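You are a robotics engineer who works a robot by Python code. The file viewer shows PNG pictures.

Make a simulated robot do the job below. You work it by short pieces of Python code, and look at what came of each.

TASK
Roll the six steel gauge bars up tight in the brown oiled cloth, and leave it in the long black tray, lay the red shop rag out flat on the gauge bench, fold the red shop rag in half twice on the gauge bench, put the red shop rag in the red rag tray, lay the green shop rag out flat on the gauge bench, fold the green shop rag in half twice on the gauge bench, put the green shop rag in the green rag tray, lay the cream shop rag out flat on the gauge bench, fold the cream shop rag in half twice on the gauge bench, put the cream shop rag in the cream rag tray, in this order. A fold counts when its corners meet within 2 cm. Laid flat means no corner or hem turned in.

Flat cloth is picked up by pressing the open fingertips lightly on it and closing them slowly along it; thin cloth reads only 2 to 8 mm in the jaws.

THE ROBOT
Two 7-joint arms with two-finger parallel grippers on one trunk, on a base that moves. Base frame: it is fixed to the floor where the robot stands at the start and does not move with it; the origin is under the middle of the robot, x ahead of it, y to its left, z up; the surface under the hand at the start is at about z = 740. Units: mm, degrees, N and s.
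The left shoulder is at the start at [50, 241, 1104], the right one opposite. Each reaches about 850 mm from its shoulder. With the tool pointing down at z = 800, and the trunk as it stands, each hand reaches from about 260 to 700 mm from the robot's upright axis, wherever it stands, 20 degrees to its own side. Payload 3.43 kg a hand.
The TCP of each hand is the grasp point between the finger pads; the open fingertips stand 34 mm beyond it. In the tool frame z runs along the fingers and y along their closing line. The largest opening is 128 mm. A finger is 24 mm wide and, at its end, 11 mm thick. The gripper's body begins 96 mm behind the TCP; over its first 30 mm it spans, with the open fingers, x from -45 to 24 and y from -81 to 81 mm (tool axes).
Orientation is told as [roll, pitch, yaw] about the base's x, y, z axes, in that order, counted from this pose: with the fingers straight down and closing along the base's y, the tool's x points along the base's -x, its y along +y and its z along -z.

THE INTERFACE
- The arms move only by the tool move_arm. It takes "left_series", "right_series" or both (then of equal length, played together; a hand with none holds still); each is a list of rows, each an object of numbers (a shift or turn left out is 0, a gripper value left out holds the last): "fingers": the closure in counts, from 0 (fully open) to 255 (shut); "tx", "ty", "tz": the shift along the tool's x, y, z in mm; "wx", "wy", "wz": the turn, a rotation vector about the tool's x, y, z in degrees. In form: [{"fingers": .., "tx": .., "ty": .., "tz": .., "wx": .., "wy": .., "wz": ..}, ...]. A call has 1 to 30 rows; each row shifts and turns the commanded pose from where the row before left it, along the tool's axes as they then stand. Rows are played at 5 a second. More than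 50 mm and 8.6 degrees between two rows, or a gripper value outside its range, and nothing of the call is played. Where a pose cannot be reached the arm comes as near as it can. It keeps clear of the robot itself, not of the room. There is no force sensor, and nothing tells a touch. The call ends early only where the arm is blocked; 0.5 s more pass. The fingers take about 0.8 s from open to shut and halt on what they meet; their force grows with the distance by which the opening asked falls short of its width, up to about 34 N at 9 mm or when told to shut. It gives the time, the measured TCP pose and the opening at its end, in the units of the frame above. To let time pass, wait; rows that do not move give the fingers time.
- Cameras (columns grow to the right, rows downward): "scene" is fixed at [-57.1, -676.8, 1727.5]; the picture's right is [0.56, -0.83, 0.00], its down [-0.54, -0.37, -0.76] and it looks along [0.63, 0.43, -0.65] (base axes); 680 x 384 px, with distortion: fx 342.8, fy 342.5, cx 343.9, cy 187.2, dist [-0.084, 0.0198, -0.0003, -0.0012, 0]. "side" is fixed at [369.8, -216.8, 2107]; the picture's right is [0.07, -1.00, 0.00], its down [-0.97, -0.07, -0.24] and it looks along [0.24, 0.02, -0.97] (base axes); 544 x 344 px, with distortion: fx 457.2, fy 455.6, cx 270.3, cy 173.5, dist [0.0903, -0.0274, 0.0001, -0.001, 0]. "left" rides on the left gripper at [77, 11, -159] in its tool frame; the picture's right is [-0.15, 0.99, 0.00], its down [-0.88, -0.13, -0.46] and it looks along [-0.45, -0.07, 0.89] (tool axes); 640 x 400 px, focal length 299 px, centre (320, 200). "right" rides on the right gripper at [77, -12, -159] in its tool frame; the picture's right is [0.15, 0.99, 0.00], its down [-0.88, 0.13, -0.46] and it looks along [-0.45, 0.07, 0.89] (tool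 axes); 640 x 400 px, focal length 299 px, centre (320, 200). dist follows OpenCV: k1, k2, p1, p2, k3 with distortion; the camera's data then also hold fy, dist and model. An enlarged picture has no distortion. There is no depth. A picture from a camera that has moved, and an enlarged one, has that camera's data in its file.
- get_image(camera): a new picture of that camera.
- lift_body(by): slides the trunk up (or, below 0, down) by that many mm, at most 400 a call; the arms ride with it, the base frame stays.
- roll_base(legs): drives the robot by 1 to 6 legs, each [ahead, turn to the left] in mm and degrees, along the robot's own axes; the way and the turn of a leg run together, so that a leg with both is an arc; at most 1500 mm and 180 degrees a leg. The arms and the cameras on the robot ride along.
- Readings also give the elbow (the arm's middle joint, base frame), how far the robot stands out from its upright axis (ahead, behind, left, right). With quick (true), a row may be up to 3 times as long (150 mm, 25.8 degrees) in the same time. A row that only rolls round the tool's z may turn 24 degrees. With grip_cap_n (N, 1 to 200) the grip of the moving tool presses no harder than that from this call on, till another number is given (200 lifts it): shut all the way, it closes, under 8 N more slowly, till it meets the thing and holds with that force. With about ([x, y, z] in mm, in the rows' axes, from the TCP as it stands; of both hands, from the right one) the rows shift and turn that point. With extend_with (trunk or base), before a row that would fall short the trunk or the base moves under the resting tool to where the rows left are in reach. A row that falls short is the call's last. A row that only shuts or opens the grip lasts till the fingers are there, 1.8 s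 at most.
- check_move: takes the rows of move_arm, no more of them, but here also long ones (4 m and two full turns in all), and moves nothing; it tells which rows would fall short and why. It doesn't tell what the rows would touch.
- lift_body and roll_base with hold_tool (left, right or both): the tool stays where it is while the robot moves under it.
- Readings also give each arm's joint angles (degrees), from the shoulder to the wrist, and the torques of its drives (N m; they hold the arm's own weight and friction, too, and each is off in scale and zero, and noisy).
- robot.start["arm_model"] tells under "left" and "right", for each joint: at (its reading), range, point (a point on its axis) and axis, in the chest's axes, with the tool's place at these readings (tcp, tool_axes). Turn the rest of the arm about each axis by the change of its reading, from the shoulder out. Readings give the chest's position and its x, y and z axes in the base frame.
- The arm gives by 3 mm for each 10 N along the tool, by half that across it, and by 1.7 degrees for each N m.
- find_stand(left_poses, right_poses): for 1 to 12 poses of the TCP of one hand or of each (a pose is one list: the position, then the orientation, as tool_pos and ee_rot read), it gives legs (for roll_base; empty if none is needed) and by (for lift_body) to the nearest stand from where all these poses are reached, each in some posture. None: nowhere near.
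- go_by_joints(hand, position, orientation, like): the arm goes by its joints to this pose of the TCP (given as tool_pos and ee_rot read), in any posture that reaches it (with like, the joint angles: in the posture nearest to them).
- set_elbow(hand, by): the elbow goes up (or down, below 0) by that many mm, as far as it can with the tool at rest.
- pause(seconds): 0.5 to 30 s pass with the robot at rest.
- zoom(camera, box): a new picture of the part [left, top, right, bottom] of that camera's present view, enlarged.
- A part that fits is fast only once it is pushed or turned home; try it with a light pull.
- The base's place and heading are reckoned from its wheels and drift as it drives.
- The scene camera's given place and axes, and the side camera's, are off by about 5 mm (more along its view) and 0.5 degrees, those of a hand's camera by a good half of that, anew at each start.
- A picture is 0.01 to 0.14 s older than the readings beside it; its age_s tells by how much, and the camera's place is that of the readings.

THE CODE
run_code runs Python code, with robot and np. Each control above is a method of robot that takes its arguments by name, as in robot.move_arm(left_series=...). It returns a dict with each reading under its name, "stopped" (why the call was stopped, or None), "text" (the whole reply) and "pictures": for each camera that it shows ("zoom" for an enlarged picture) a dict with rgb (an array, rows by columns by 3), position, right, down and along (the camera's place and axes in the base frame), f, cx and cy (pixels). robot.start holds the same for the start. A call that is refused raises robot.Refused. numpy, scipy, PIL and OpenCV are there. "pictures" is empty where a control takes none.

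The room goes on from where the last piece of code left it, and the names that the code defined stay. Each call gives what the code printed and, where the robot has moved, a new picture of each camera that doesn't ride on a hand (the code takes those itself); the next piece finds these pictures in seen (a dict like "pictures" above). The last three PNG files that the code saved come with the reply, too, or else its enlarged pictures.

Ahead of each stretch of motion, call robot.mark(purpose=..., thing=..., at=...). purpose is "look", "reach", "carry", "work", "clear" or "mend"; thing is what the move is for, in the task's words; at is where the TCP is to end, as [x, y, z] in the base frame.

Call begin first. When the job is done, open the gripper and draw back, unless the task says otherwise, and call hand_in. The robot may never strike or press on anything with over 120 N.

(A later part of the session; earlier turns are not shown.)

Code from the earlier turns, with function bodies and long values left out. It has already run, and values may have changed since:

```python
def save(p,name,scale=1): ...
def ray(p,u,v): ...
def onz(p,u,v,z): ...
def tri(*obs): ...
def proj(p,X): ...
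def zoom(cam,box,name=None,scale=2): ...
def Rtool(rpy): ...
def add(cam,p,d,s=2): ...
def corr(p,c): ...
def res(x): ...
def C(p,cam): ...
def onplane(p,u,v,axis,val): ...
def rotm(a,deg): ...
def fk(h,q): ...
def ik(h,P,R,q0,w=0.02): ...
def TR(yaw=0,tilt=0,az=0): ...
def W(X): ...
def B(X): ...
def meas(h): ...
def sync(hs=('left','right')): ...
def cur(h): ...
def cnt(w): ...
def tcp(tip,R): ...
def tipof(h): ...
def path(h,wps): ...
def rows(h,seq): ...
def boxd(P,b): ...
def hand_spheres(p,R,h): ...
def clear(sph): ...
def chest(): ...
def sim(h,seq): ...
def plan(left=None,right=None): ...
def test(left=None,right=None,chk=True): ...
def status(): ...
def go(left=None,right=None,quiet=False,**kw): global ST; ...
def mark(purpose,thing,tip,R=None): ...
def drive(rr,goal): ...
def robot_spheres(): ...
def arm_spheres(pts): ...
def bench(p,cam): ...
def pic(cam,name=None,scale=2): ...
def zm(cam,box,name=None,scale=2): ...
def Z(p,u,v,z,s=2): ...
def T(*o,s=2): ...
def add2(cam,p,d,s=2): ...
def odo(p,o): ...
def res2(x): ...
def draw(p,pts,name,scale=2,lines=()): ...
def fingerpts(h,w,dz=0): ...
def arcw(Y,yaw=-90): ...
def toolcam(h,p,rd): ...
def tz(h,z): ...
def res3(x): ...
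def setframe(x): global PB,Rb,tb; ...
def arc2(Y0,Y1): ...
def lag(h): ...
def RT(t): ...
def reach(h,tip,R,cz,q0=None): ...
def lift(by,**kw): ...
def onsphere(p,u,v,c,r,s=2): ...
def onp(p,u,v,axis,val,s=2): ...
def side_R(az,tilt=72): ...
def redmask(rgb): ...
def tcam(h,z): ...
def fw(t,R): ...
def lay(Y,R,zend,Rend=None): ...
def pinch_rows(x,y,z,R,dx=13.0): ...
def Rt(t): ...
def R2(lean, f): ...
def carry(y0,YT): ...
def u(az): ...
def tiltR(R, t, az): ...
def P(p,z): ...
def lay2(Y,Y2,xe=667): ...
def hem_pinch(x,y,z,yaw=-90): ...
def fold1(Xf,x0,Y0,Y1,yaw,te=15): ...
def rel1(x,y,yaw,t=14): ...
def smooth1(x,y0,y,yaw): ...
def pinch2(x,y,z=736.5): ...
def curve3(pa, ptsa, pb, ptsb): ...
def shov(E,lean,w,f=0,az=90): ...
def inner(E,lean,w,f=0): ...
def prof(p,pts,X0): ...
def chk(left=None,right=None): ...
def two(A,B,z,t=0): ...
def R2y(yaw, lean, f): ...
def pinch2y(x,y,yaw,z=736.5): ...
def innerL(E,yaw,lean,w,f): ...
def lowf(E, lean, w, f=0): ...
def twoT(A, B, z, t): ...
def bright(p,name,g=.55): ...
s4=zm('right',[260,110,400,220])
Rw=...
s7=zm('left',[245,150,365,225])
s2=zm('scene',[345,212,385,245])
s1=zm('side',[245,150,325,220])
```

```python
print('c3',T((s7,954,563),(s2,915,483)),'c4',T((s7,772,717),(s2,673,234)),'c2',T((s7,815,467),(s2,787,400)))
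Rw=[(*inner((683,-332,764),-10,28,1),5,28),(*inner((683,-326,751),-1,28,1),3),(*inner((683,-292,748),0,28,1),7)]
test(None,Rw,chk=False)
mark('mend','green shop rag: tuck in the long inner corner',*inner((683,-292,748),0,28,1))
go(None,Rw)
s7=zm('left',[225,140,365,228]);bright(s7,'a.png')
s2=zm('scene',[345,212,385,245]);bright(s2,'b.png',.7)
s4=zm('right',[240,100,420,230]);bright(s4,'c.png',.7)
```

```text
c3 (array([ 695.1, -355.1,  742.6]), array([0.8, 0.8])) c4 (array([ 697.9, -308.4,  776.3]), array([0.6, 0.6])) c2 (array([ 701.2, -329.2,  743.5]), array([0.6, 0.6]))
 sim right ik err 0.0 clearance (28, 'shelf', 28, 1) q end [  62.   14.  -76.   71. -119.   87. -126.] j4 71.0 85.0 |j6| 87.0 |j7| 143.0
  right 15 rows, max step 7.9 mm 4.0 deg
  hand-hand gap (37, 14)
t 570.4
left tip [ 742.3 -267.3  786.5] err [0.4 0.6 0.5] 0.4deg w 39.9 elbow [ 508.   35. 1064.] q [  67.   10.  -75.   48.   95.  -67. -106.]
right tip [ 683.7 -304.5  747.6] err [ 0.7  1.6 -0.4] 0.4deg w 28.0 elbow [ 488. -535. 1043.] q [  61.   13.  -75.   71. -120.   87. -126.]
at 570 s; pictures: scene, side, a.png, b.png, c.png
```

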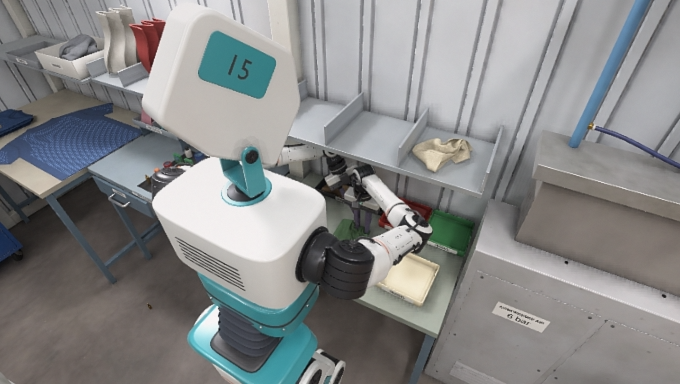

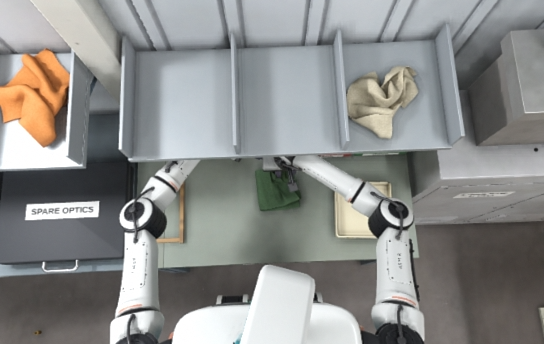

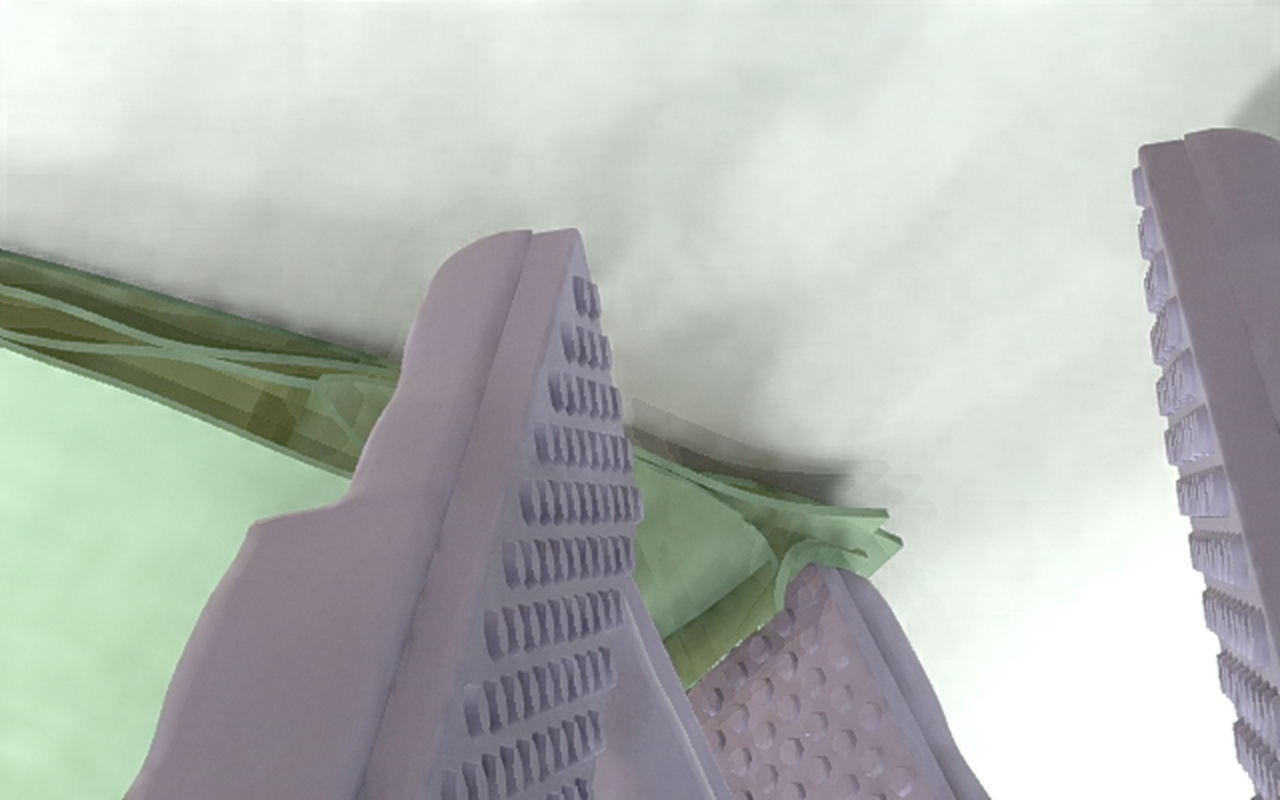

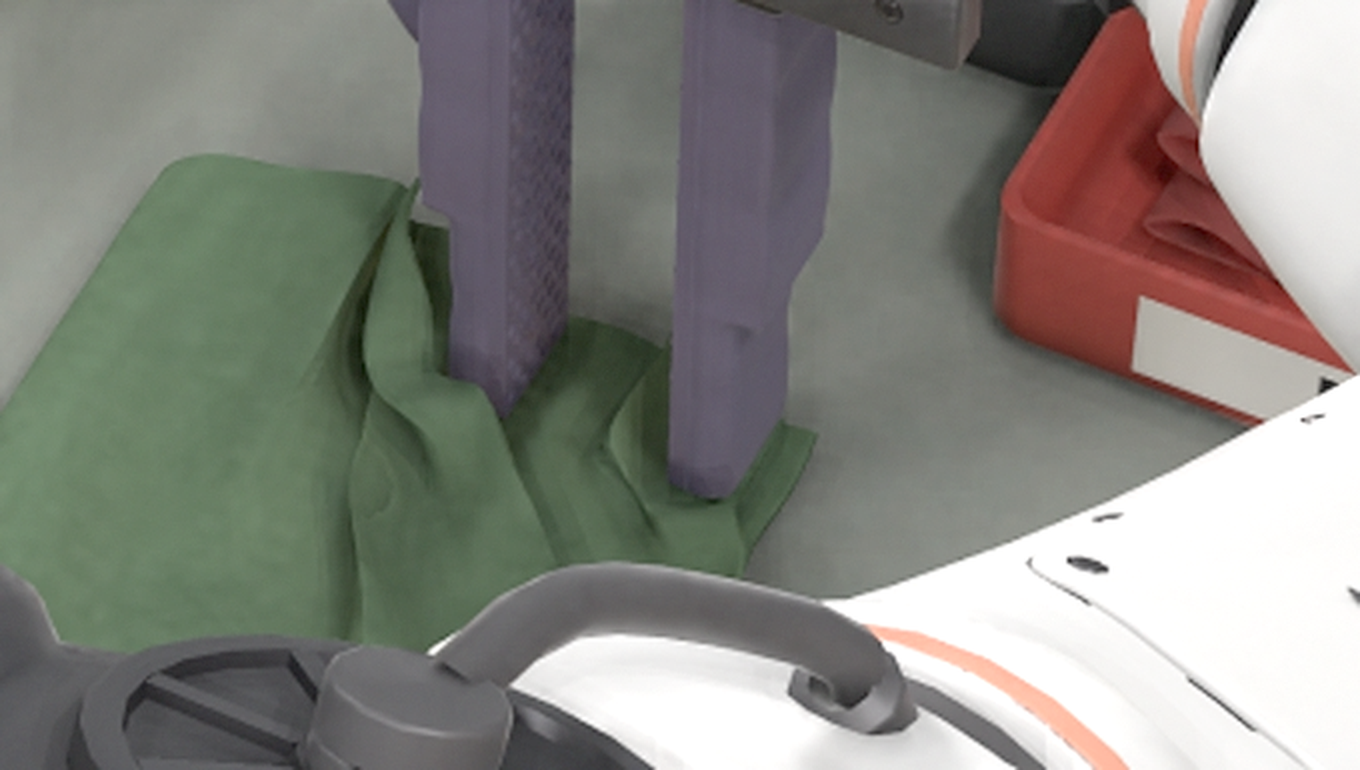

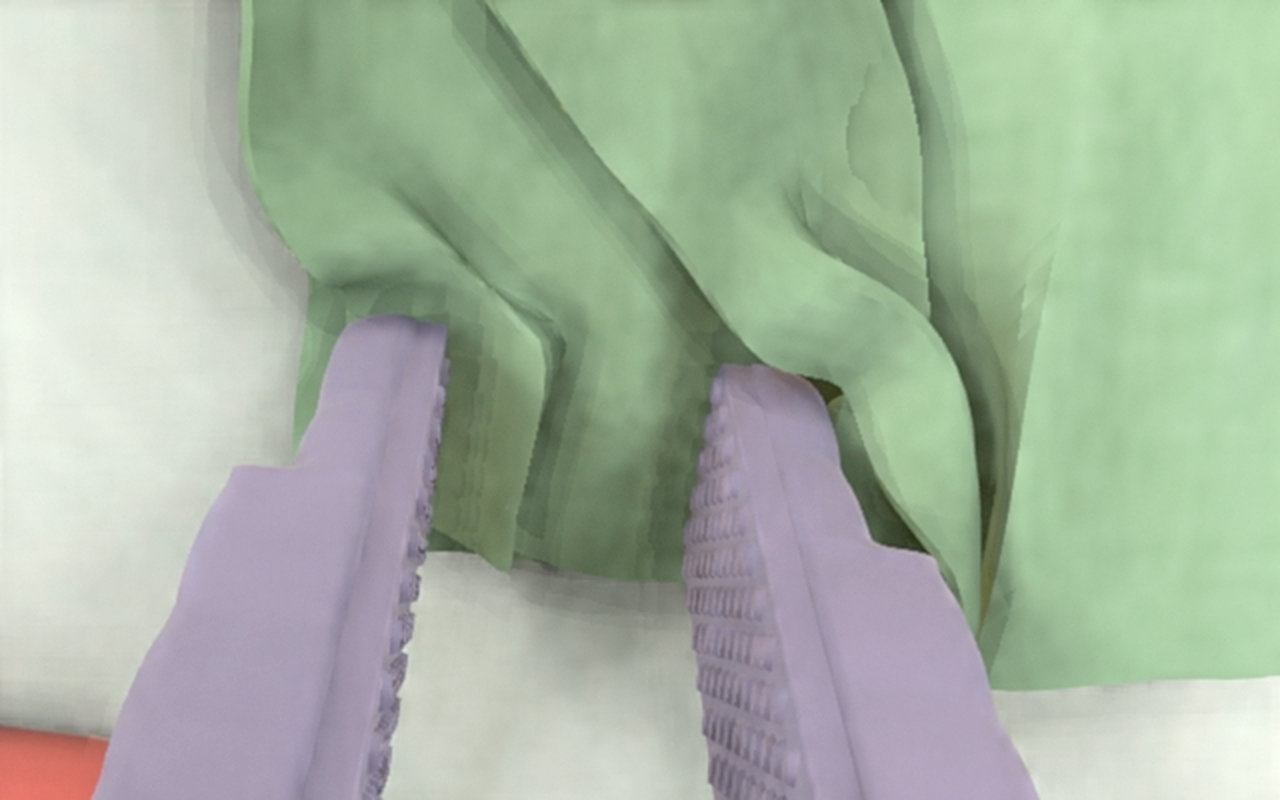

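```python
Rw=[(*lowf((683,-321,743.5),-10,28,1),2),(*lowf((683,-322,744),-16,18,1),2,[20,14]),(*lowf((683,-322,745),-24,3,1),4,[9,4,0,0]),(None,None,2)]
test(None,Rw,chk=False)
mark('mend','green shop rag: tuck in the long inner corner',*lowf((683,-322,745),-24,3,1))
go(None,Rw)
s7=zm('left',[245,150,365,225]);bright(s7,'a.png')
s2=zm('scene',[345,212,385,245]);bright(s2,'b.png',.7)
s4=zm('right',[240,100,420,230]);bright(s4,'c.png',.7)
```

```text
sim right ik err 0.0 clearance (40, 'shelf', 27, 0) q end [  51.   28.  -63.   77. -106.   72. -143.] j4 73.0 77.0 |j6| 84.0 |j7| 143.0
  right 10 rows, max step 5.1 mm 5.0 deg
  hand-hand gap (46, 0)
t 572.5
left tip [ 742.3 -267.   786.8] err [0.3 0.9 0.8] 0.4deg w 39.9 elbow [ 508.   35. 1064.] q [  67.   10.  -75.   48.   95.  -67. -106.]
right tip [ 683.9 -319.8  747.9] err [0.9 0.7 2.3] 0.1deg w 4.0 elbow [ 445. -612. 1018.] q [  52.   28.  -64.   77. -105.   72. -142.]
at 573 s; pictures: scene, side, a.png, b.png, c.png
```

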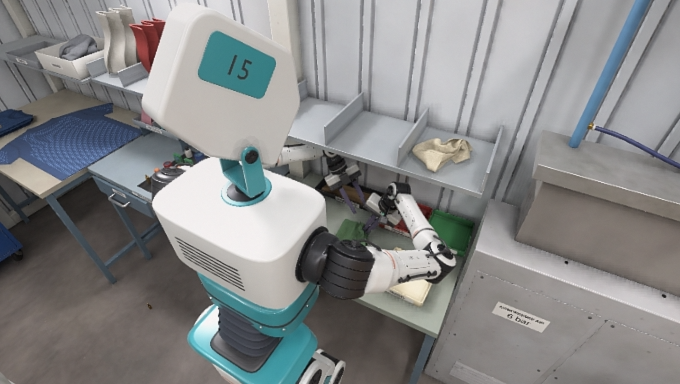

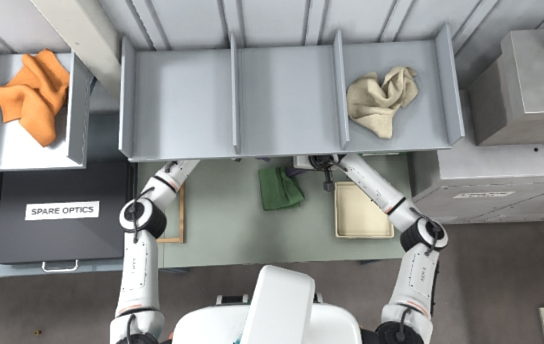

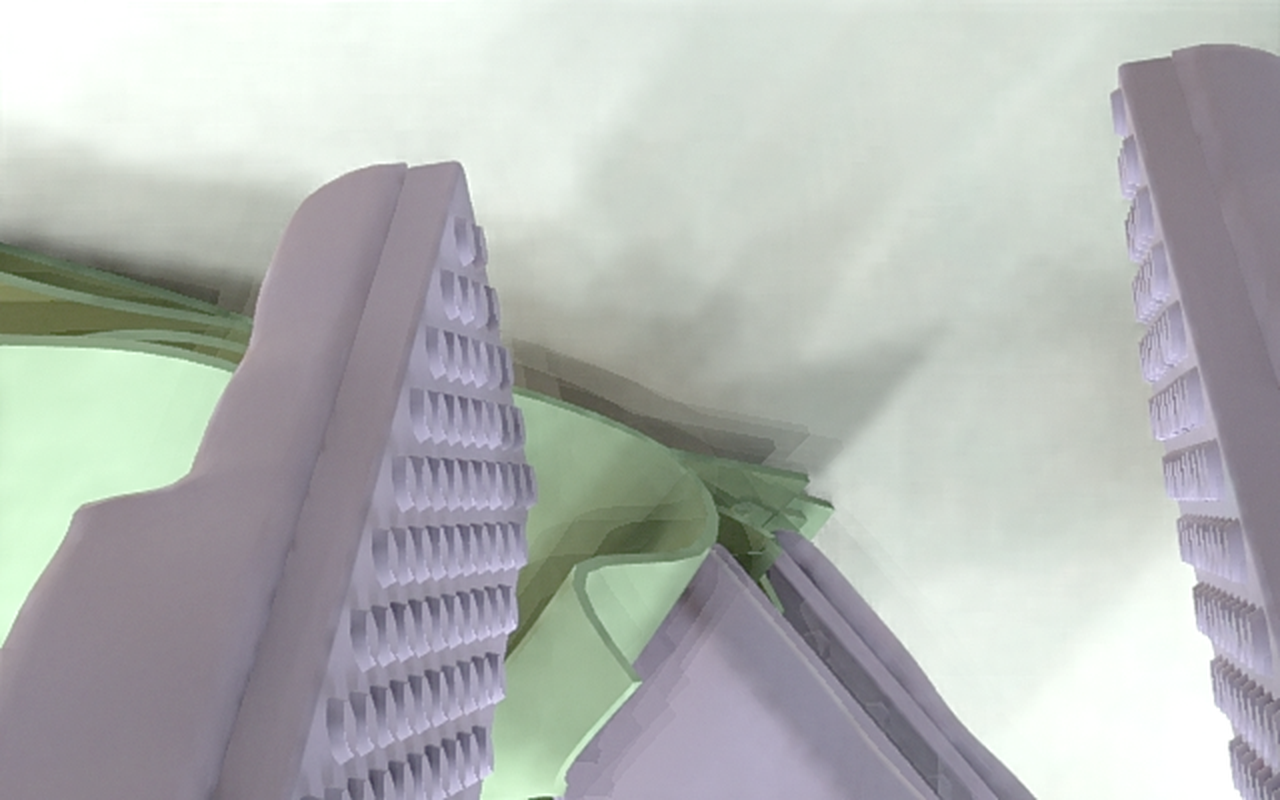

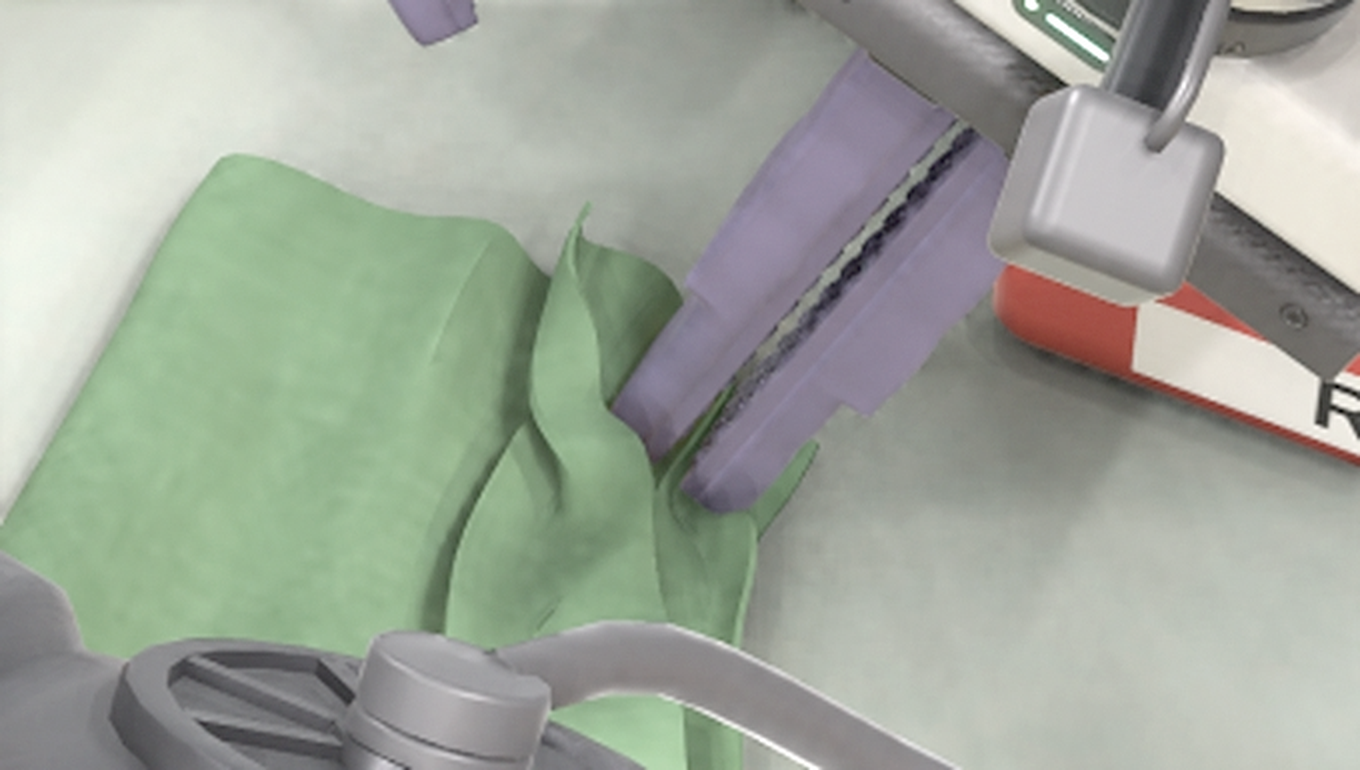

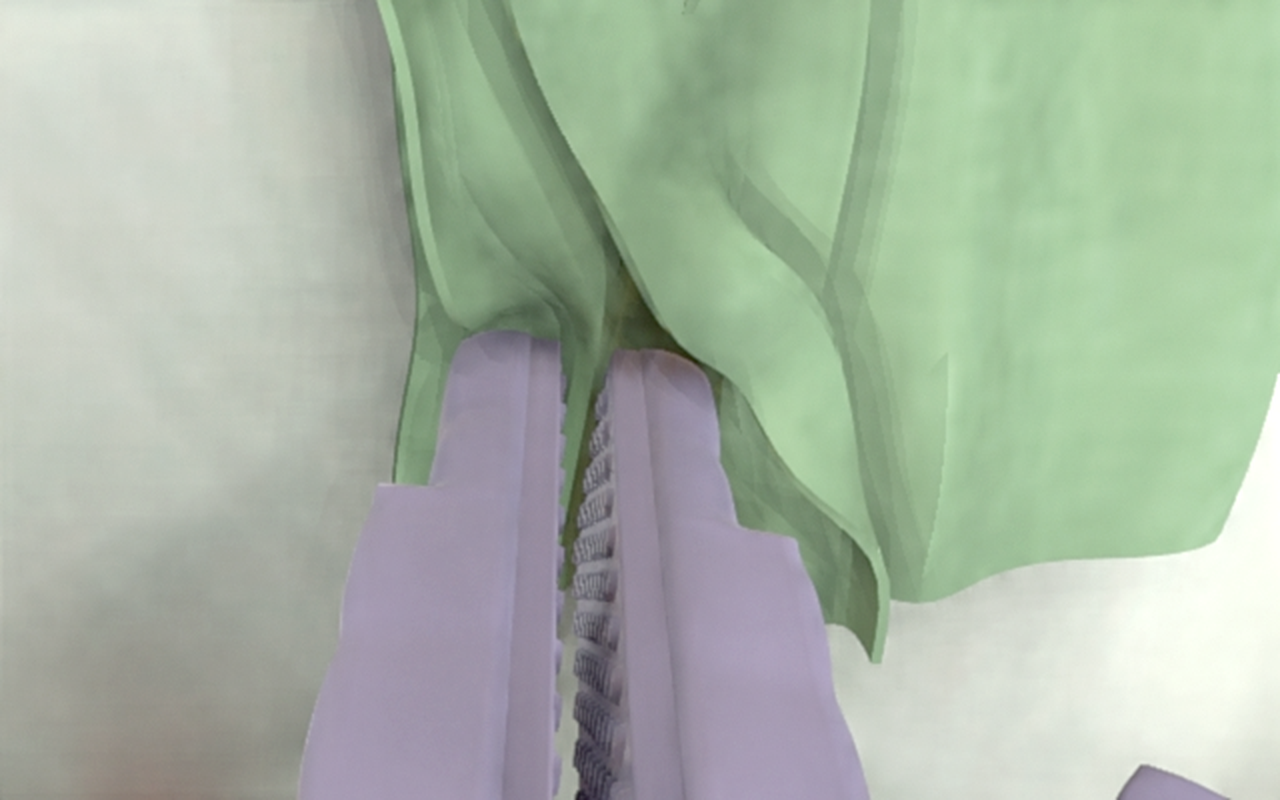

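```python
Rw=[(*lowf((683,-322,745),-24,3,1),2,[10,16]),(*lowf((683,-326,757),-22,16,1),2),(*lowf((683,-338,790),-22,16,2),3)]
test(None,Rw,chk=False)
mark('clear','green shop rag',*lowf((683,-338,790),-22,16,2))
Rw[0]=(*lowf((683,-322,746),-24,16,1),2,[10,16])
go(None,Rw)
s7=zm('left',[245,150,365,225]);bright(s7,'a.png')
s2=zm('scene',[345,212,385,245]);bright(s2,'b.png',.7)
s1=zm('side',[245,150,325,220]);bright(s1,'c.png',.7)
s4=zm('right',[240,100,420,230])
```

```text
sim right ik err 0.0 clearance (19, 'shelf', 28, 6) q end [  56.   31.  -63.   84. -105.   77. -137.] j4 77.0 84.0 |j6| 77.0 |j7| 143.0
  right 7 rows, max step 14.3 mm 1.0 deg
  hand-hand gap (81, 3)
t 574.3
left tip [ 742.5 -267.   786.7] err [0.5 0.9 0.7] 0.4deg w 39.9 elbow [ 508.   35. 1064.] q [  67.   10.  -75.   48.   95.  -67. -106.]
right tip [ 682.5 -329.7  793.7] err [-0.4  1.1  0.8] 0.5deg w 15.7 elbow [ 450. -628. 1035.] q [  56.   31.  -64.   84. -105.   77. -137.]
at 574 s; pictures: scene, side, a.png, b.png, c.png
```

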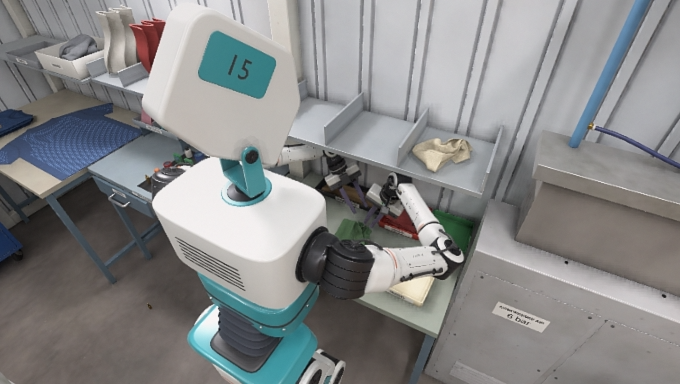

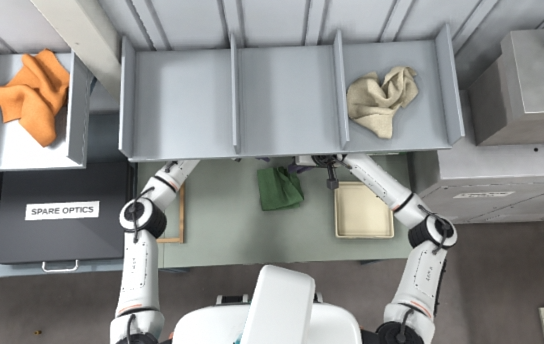

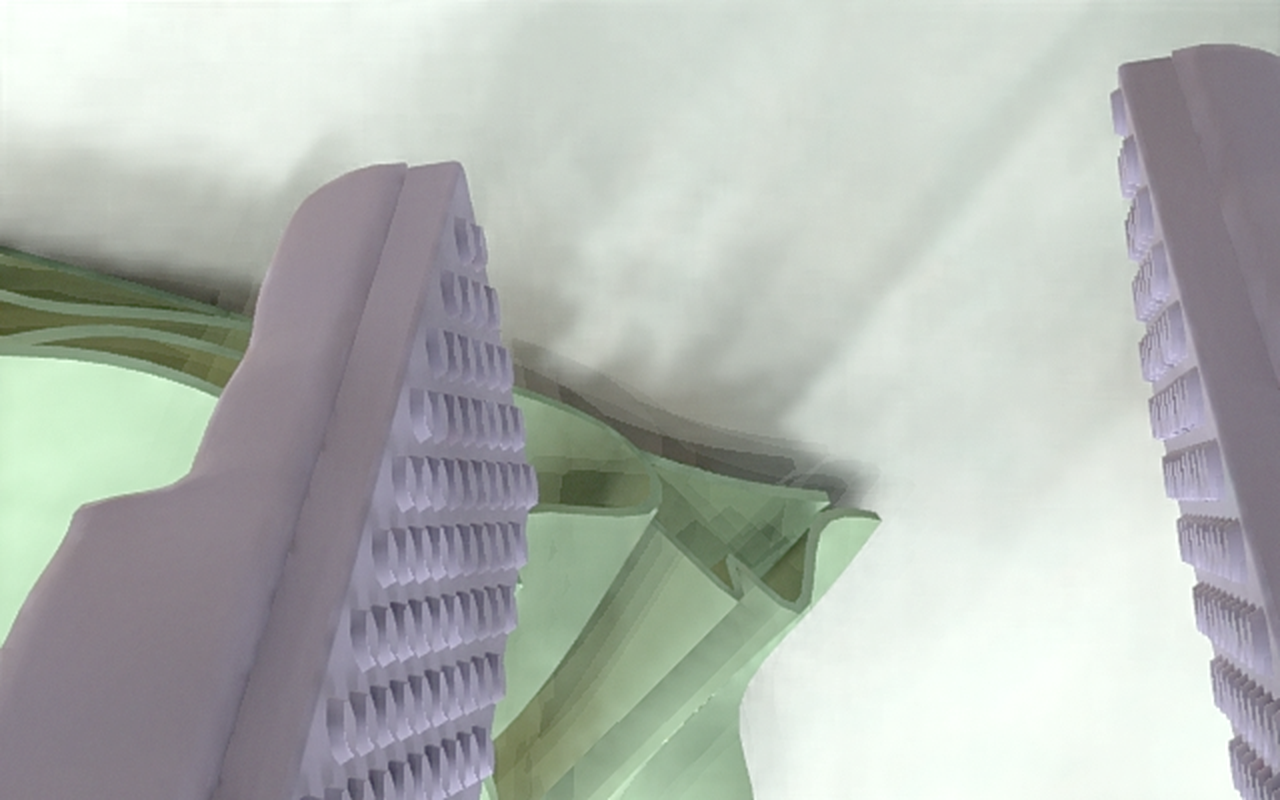

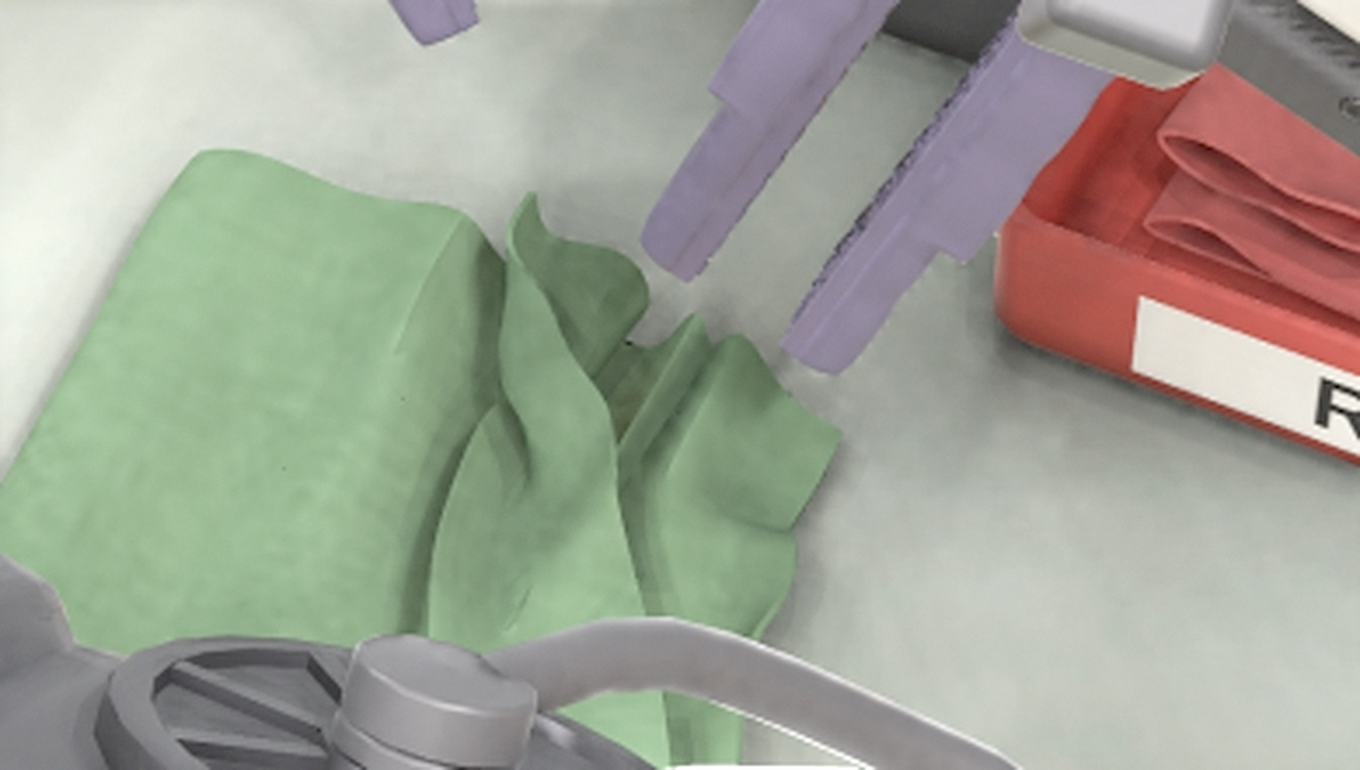

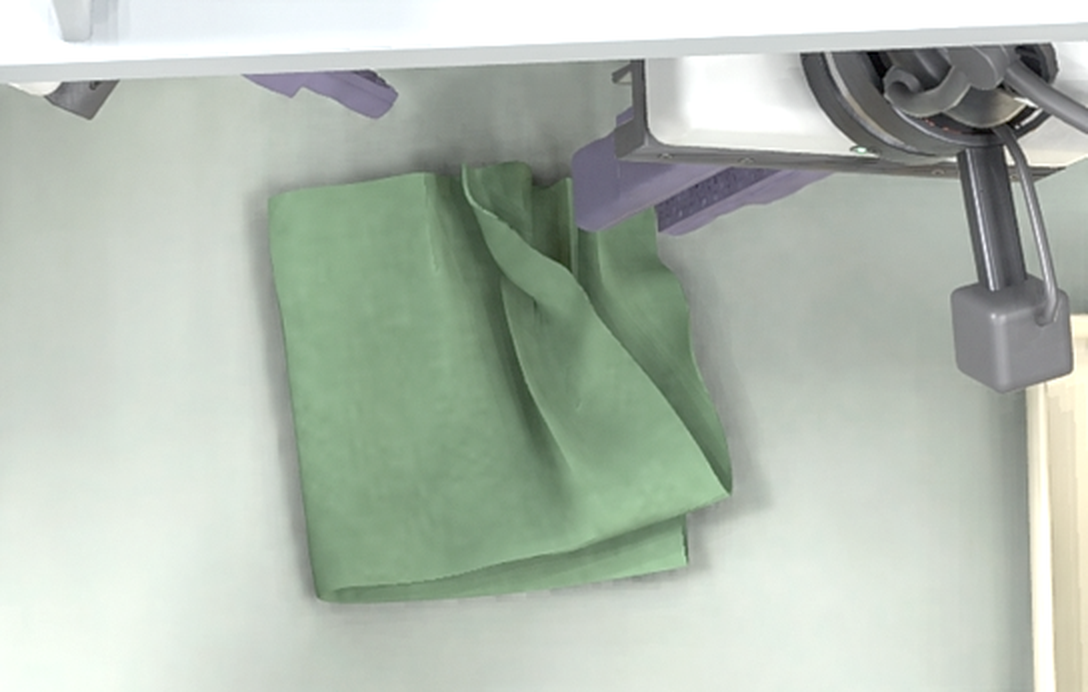

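```python
print('c4',T((s2,533,192),(s1,463,164)),'hem',T((s2,600,395),(s1,570,268)))
print('c3',T((s2,841,432),(s7,880,517)),'c2',Z(s7,828,495,743))
print('t1',T((s2,695,316),(s7,738,597)),'t2',T((s2,738,337),(s7,800,608)))
print('valley4',T((s2,648,295),(s7,658,500)), 'ridge',T((s2,462,210),(s1,427,174)))
bright(s4,'a.png',.7)
s8=zm('left',[190,140,330,260]);bright(s8,'b.png',.7)
```

```text
c4 (array([ 701.5, -281.4,  769.9]), array([0.4, 0.4])) hem (array([ 666.2, -312.2,  770.6]), array([0.7, 0.7]))
c3 (array([ 696.8, -340. ,  745. ]), array([1.7, 1.7])) c2 [ 695.4 -332.8  743. ]
t1 (array([ 695.2, -313.5,  761.2]), array([1.5, 1.5])) t2 (array([ 695.1, -321.5,  760.4]), array([1.4, 1.4]))
valley4 (array([ 699.5, -302.9,  756.8]), array([1.6, 1.6])) ridge (array([ 700.7, -269.6,  760.7]), array([0.4, 0.4]))
at 574 s; pictures: a.png, b.png
```

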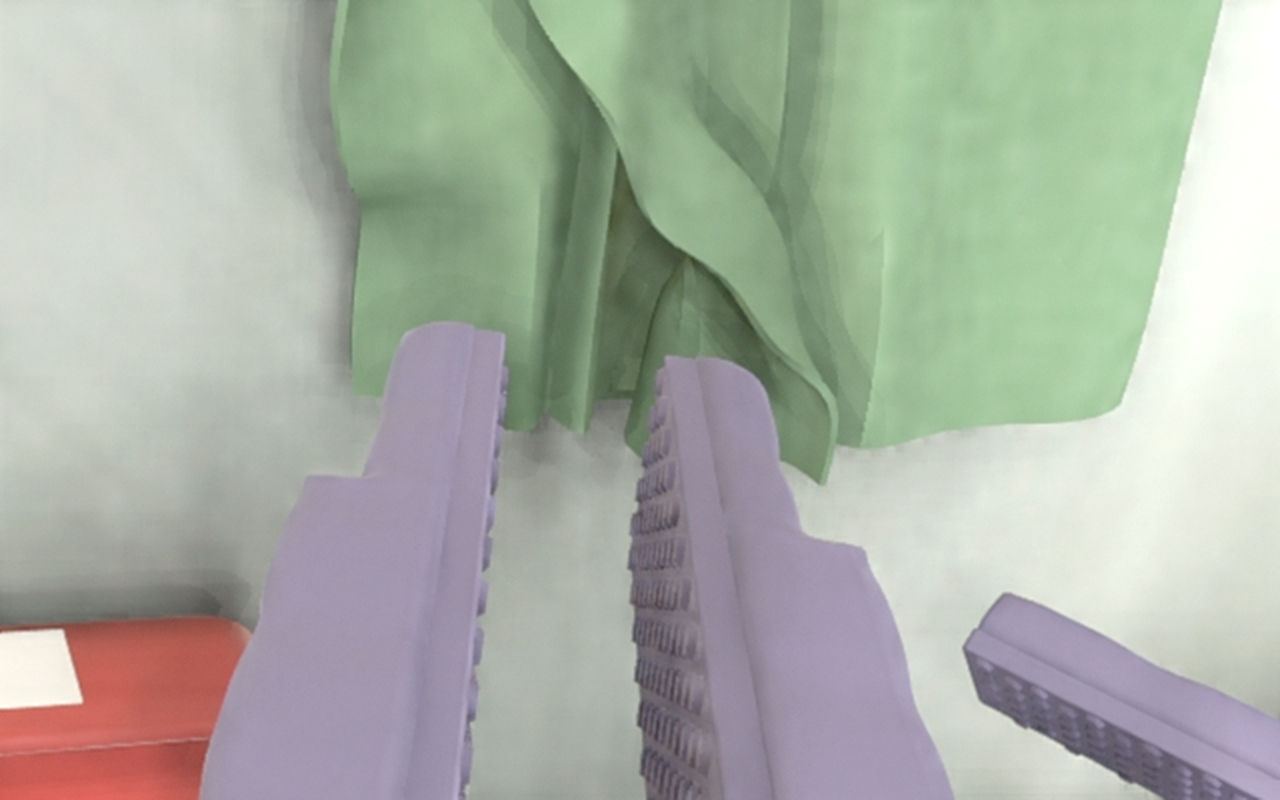

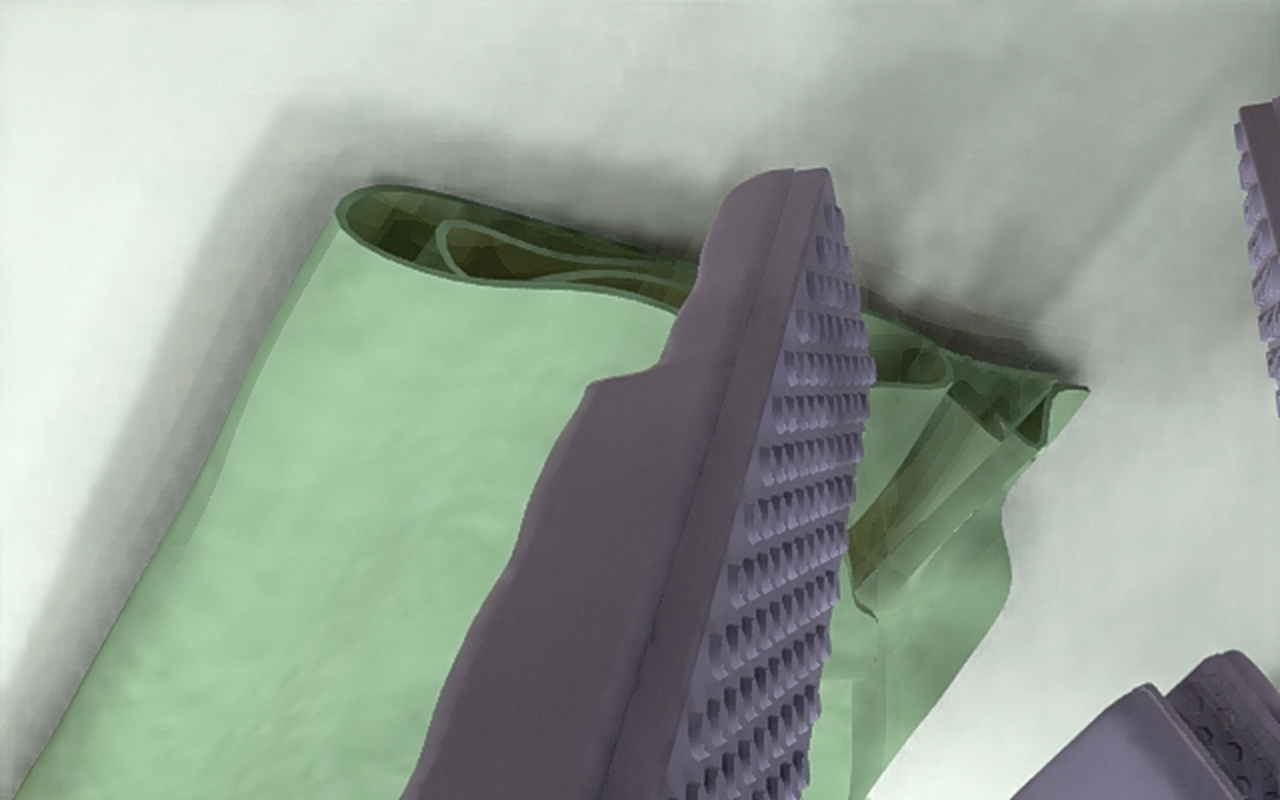

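```python
RL3=TR(-90,30,-90)
def edgeL(x,y,z,t=30): return ((x,y-12*np.cos(np.radians(t)),z),TR(-90,t,-90))
Rw=[(*lowf((700,-368,775),-32,4,2),5,4),(None,None,13)]
Lw=[(None,None,2),(*edgeL(690,-312,786),8,2),(*edgeL(685,-311,760),2),(*edgeL(684,-308,746),3),(*edgeL(670,-306,746),3)]
test(Lw,Rw)
print('inner apex',onp(s8,437,235,0,696),'outer',onp(s8,335,212,0,698))
```

```text
sim left ik err 0.0 clearance (17, 'shelf', 24, 0) q end [ 61.  14. -83.  69.  83. -56. -41.] j4 48.0 69.0 |j6| 67.0 |j7| 107.0
 sim right ik err 0.0 clearance (25, 'shelf', 27, 0) q end [  50.   35.  -57.   75.  -94.   71. -155.] j4 75.0 83.0 |j6| 75.0 |j7| 155.0
  left 18 rows, max step 14.9 mm 5.5 deg
  right 18 rows, max step 12.8 mm 2.0 deg
  hand-hand gap (82, 10)
   every row is in reach
inner apex [ 696.  -227.6  754. ] outer [ 698.  -214.   758.1]
at 574 s; pictures: scene, side
```

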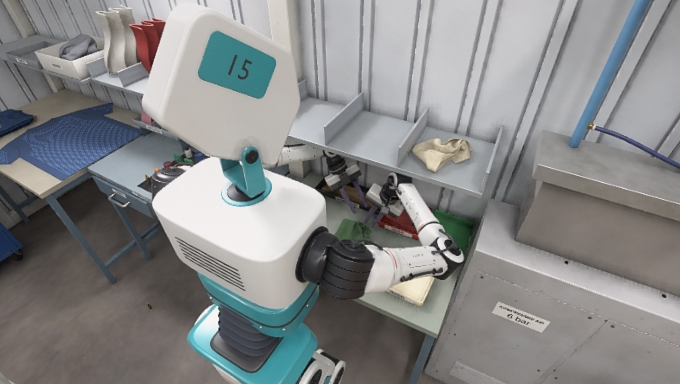

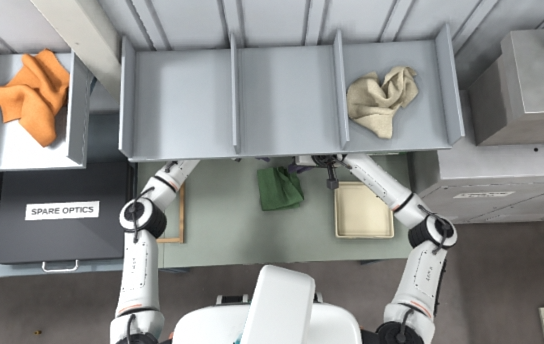

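```python
mark('mend','green shop rag: bare the lower inner corner',*edgeL(670,-306,746))
go(Lw,Rw)
s2=zm('scene',[345,212,385,245]);bright(s2,'a.png',.7)
s1=zm('side',[265,155,315,195]);bright(s1,'b.png',.7)
s4=zm('right',[260,80,460,230]);bright(s4,'c.png',.7)
```

```text
t 578.3
left tip [ 673.4 -316.   748.5] err [3.1 0.4 2.5] 0.5deg w 0.0 elbow [ 491.   56. 1045.] q [ 63.  14. -85.  69.  85. -55. -40.]
right tip [ 699.4 -365.2  777. ] err [-0.6  1.2  1. ] 0.3deg w 3.6 elbow [ 426. -646. 1024.] q [  51.   35.  -58.   75.  -94.   71. -154.]
at 578 s; pictures: scene, side, a.png, b.png, c.png
```

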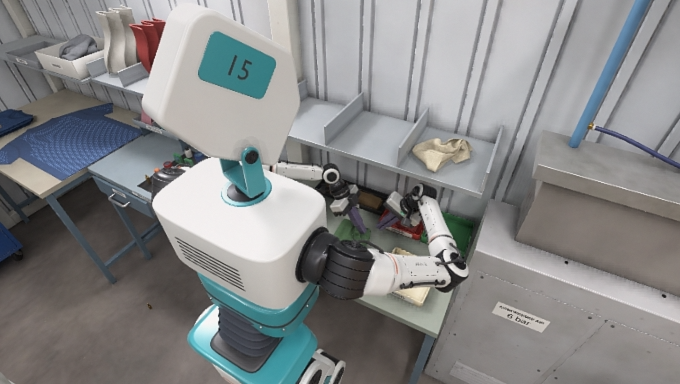

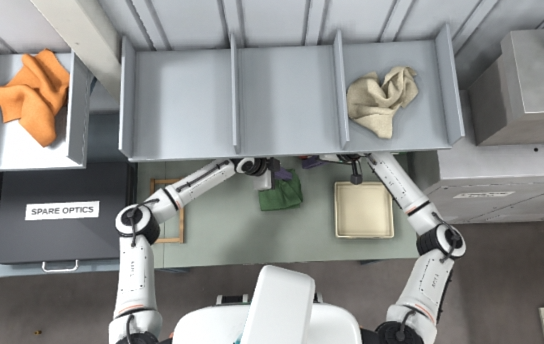

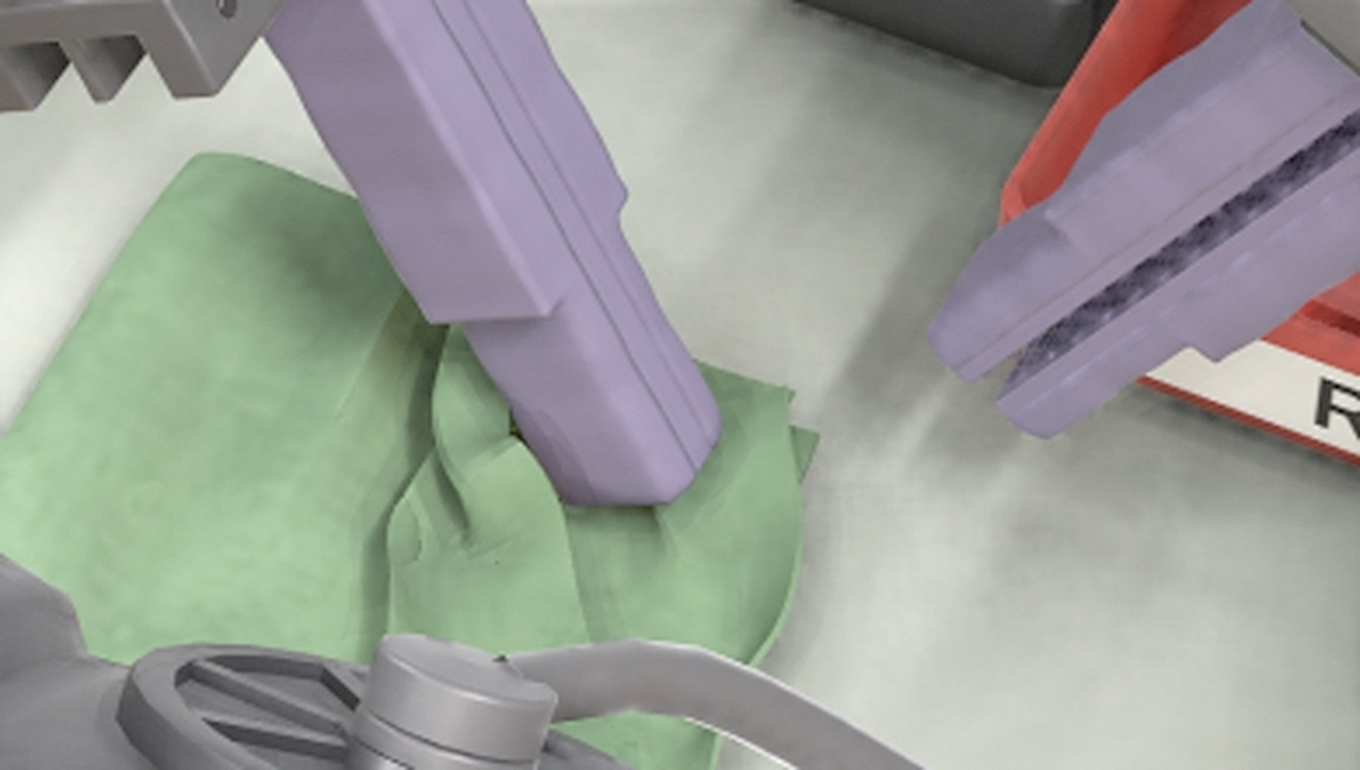

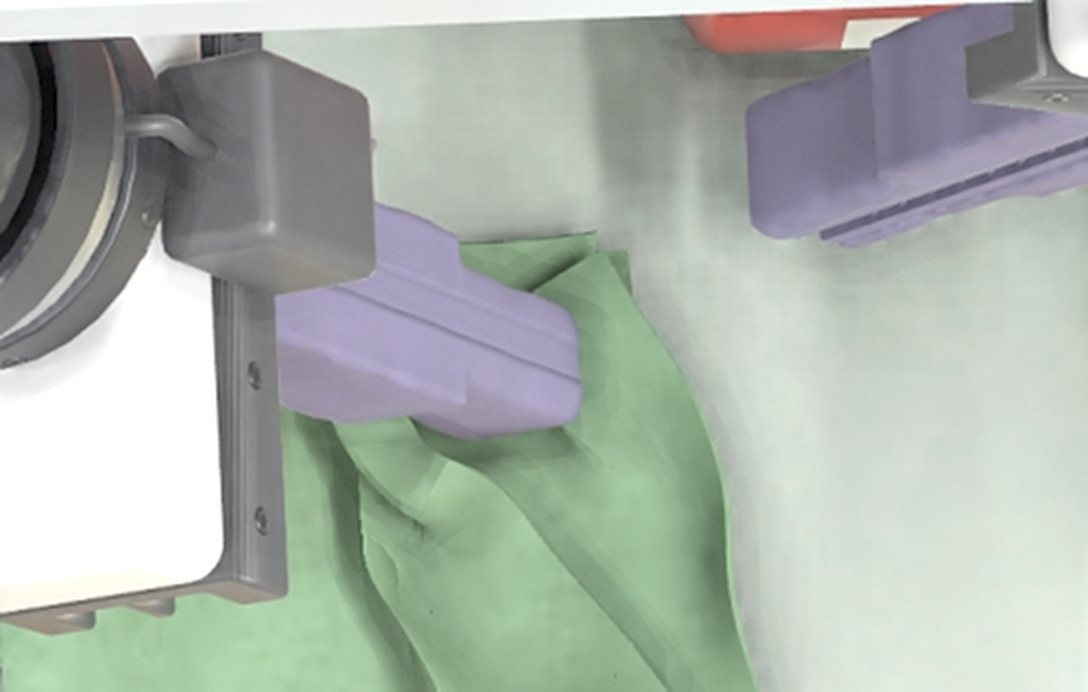

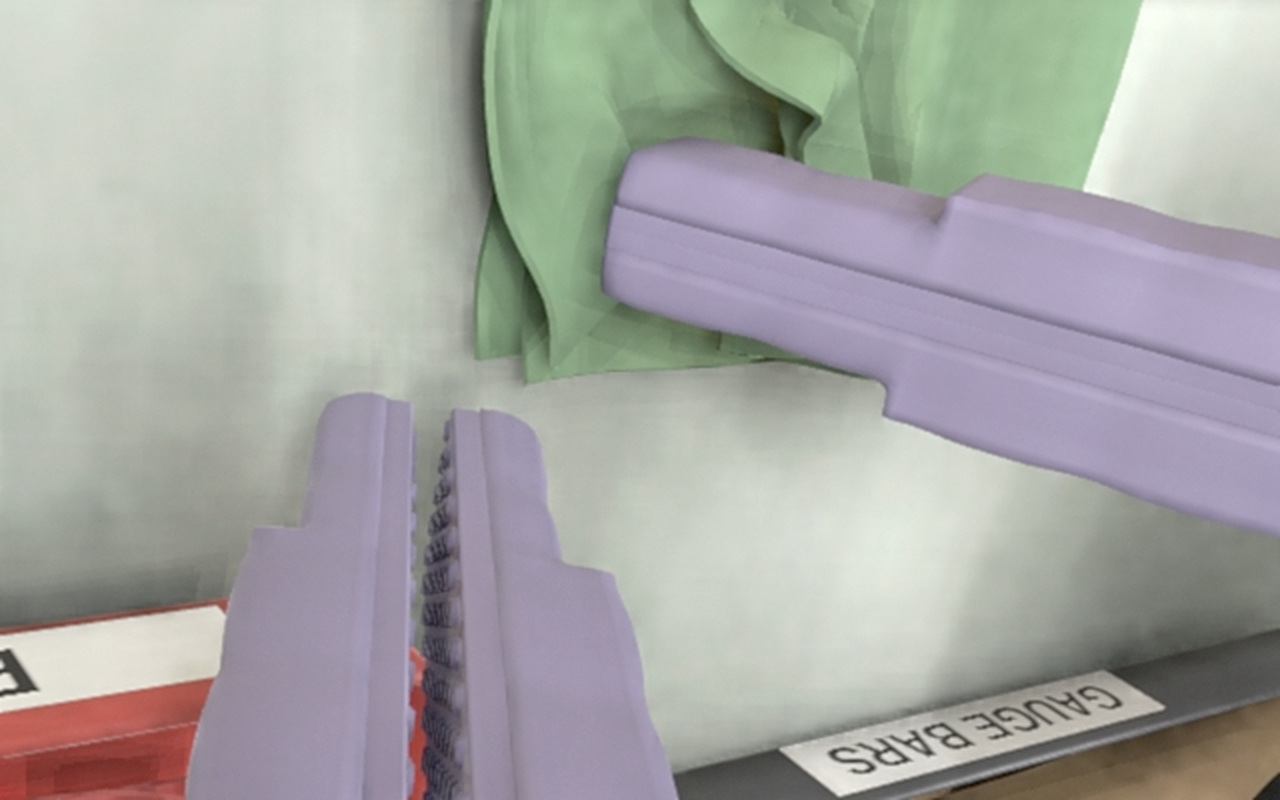

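```python
print('c2',T((s1,597,232),(s4,525,383)),'c3',T((s1,605,252),(s4,551,365)),'c1',T((s1,627,251),(s4,477,358)),'edge2',Z(s1,530,239,742.6),'edge3',Z(s1,532,290,750))
Rw=[(*lowf((702,-322,760),-30,4,2),4),(*lowf((701.5,-315,743),-30,4,2),4),(None,None,1),(None,None,8)]
Lw=[(*edgeL(667,-304,746),3),(None,None,6),(*edgeL(671,-276,746.3),8)]
test(Lw,Rw,chk=False)
```

```text
c2 (array([ 698.1, -331.7,  750.2]), array([0.8, 0.8])) c3 (array([ 692.7, -332.6,  756.5]), array([0.7, 0.7])) c1 (array([ 695.9, -337.3,  744.6]), array([0.7, 0.7])) edge2 [ 700.  -320.1  742.6] edge3 [ 688.6 -319.7  750. ]
 sim left ik err 0.0 clearance (60, 'shelf', 25, 0) q end [ 62.  19. -84.  72.  86. -56. -43.] j4 69.0 72.0 |j6| 56.0 |j7| 43.0
 sim right ik err 0.0 clearance (53, 'red', 10, 7) q end [  51.   27.  -61.   71. -100.   68. -151.] j4 71.0 75.0 |j6| 71.0 |j7| 154.0
  left 17 rows, max step 5.0 mm 0.0 deg
  right 17 rows, max step 15.2 mm 0.5 deg
  hand-hand gap (32, 7)
at 578 s; pictures: none, as the robot has not moved
```

```python
Rw=[(*lowf((704,-321,762),-30,4,2),4),(*lowf((703,-314,742.8),-30,4,2),4),(None,None,1),(None,None,8)]
mark('mend','green shop rag: roll the inner loop to the middle',*edgeL(671,-276,746.3))
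go(Lw,Rw)
s2=zm('scene',[340,208,385,245]);bright(s2,'a.png',.7)
s5=zm('left',[200,100,460,260]);bright(s5,'b.png',.7)
s4=zm('right',[240,60,500,230]);bright(s4,'c.png',.7)
```

```text
t 582.0
left tip [ 669.8 -286.9  749.5] err [-1.2 -0.6  3.3] 0.3deg w 0.0 elbow [ 490.   80. 1045.] q [ 62.  18. -84.  72.  86. -56. -42.]
right tip [ 703.7 -313.2  747.6] err [ 0.8 -0.9  3.8] 0.4deg w 3.2 elbow [ 446. -610. 1015.] q [  52.   27.  -62.   70.  -99.   68. -150.]
at 582 s; pictures: scene, side, a.png, b.png, c.png
```

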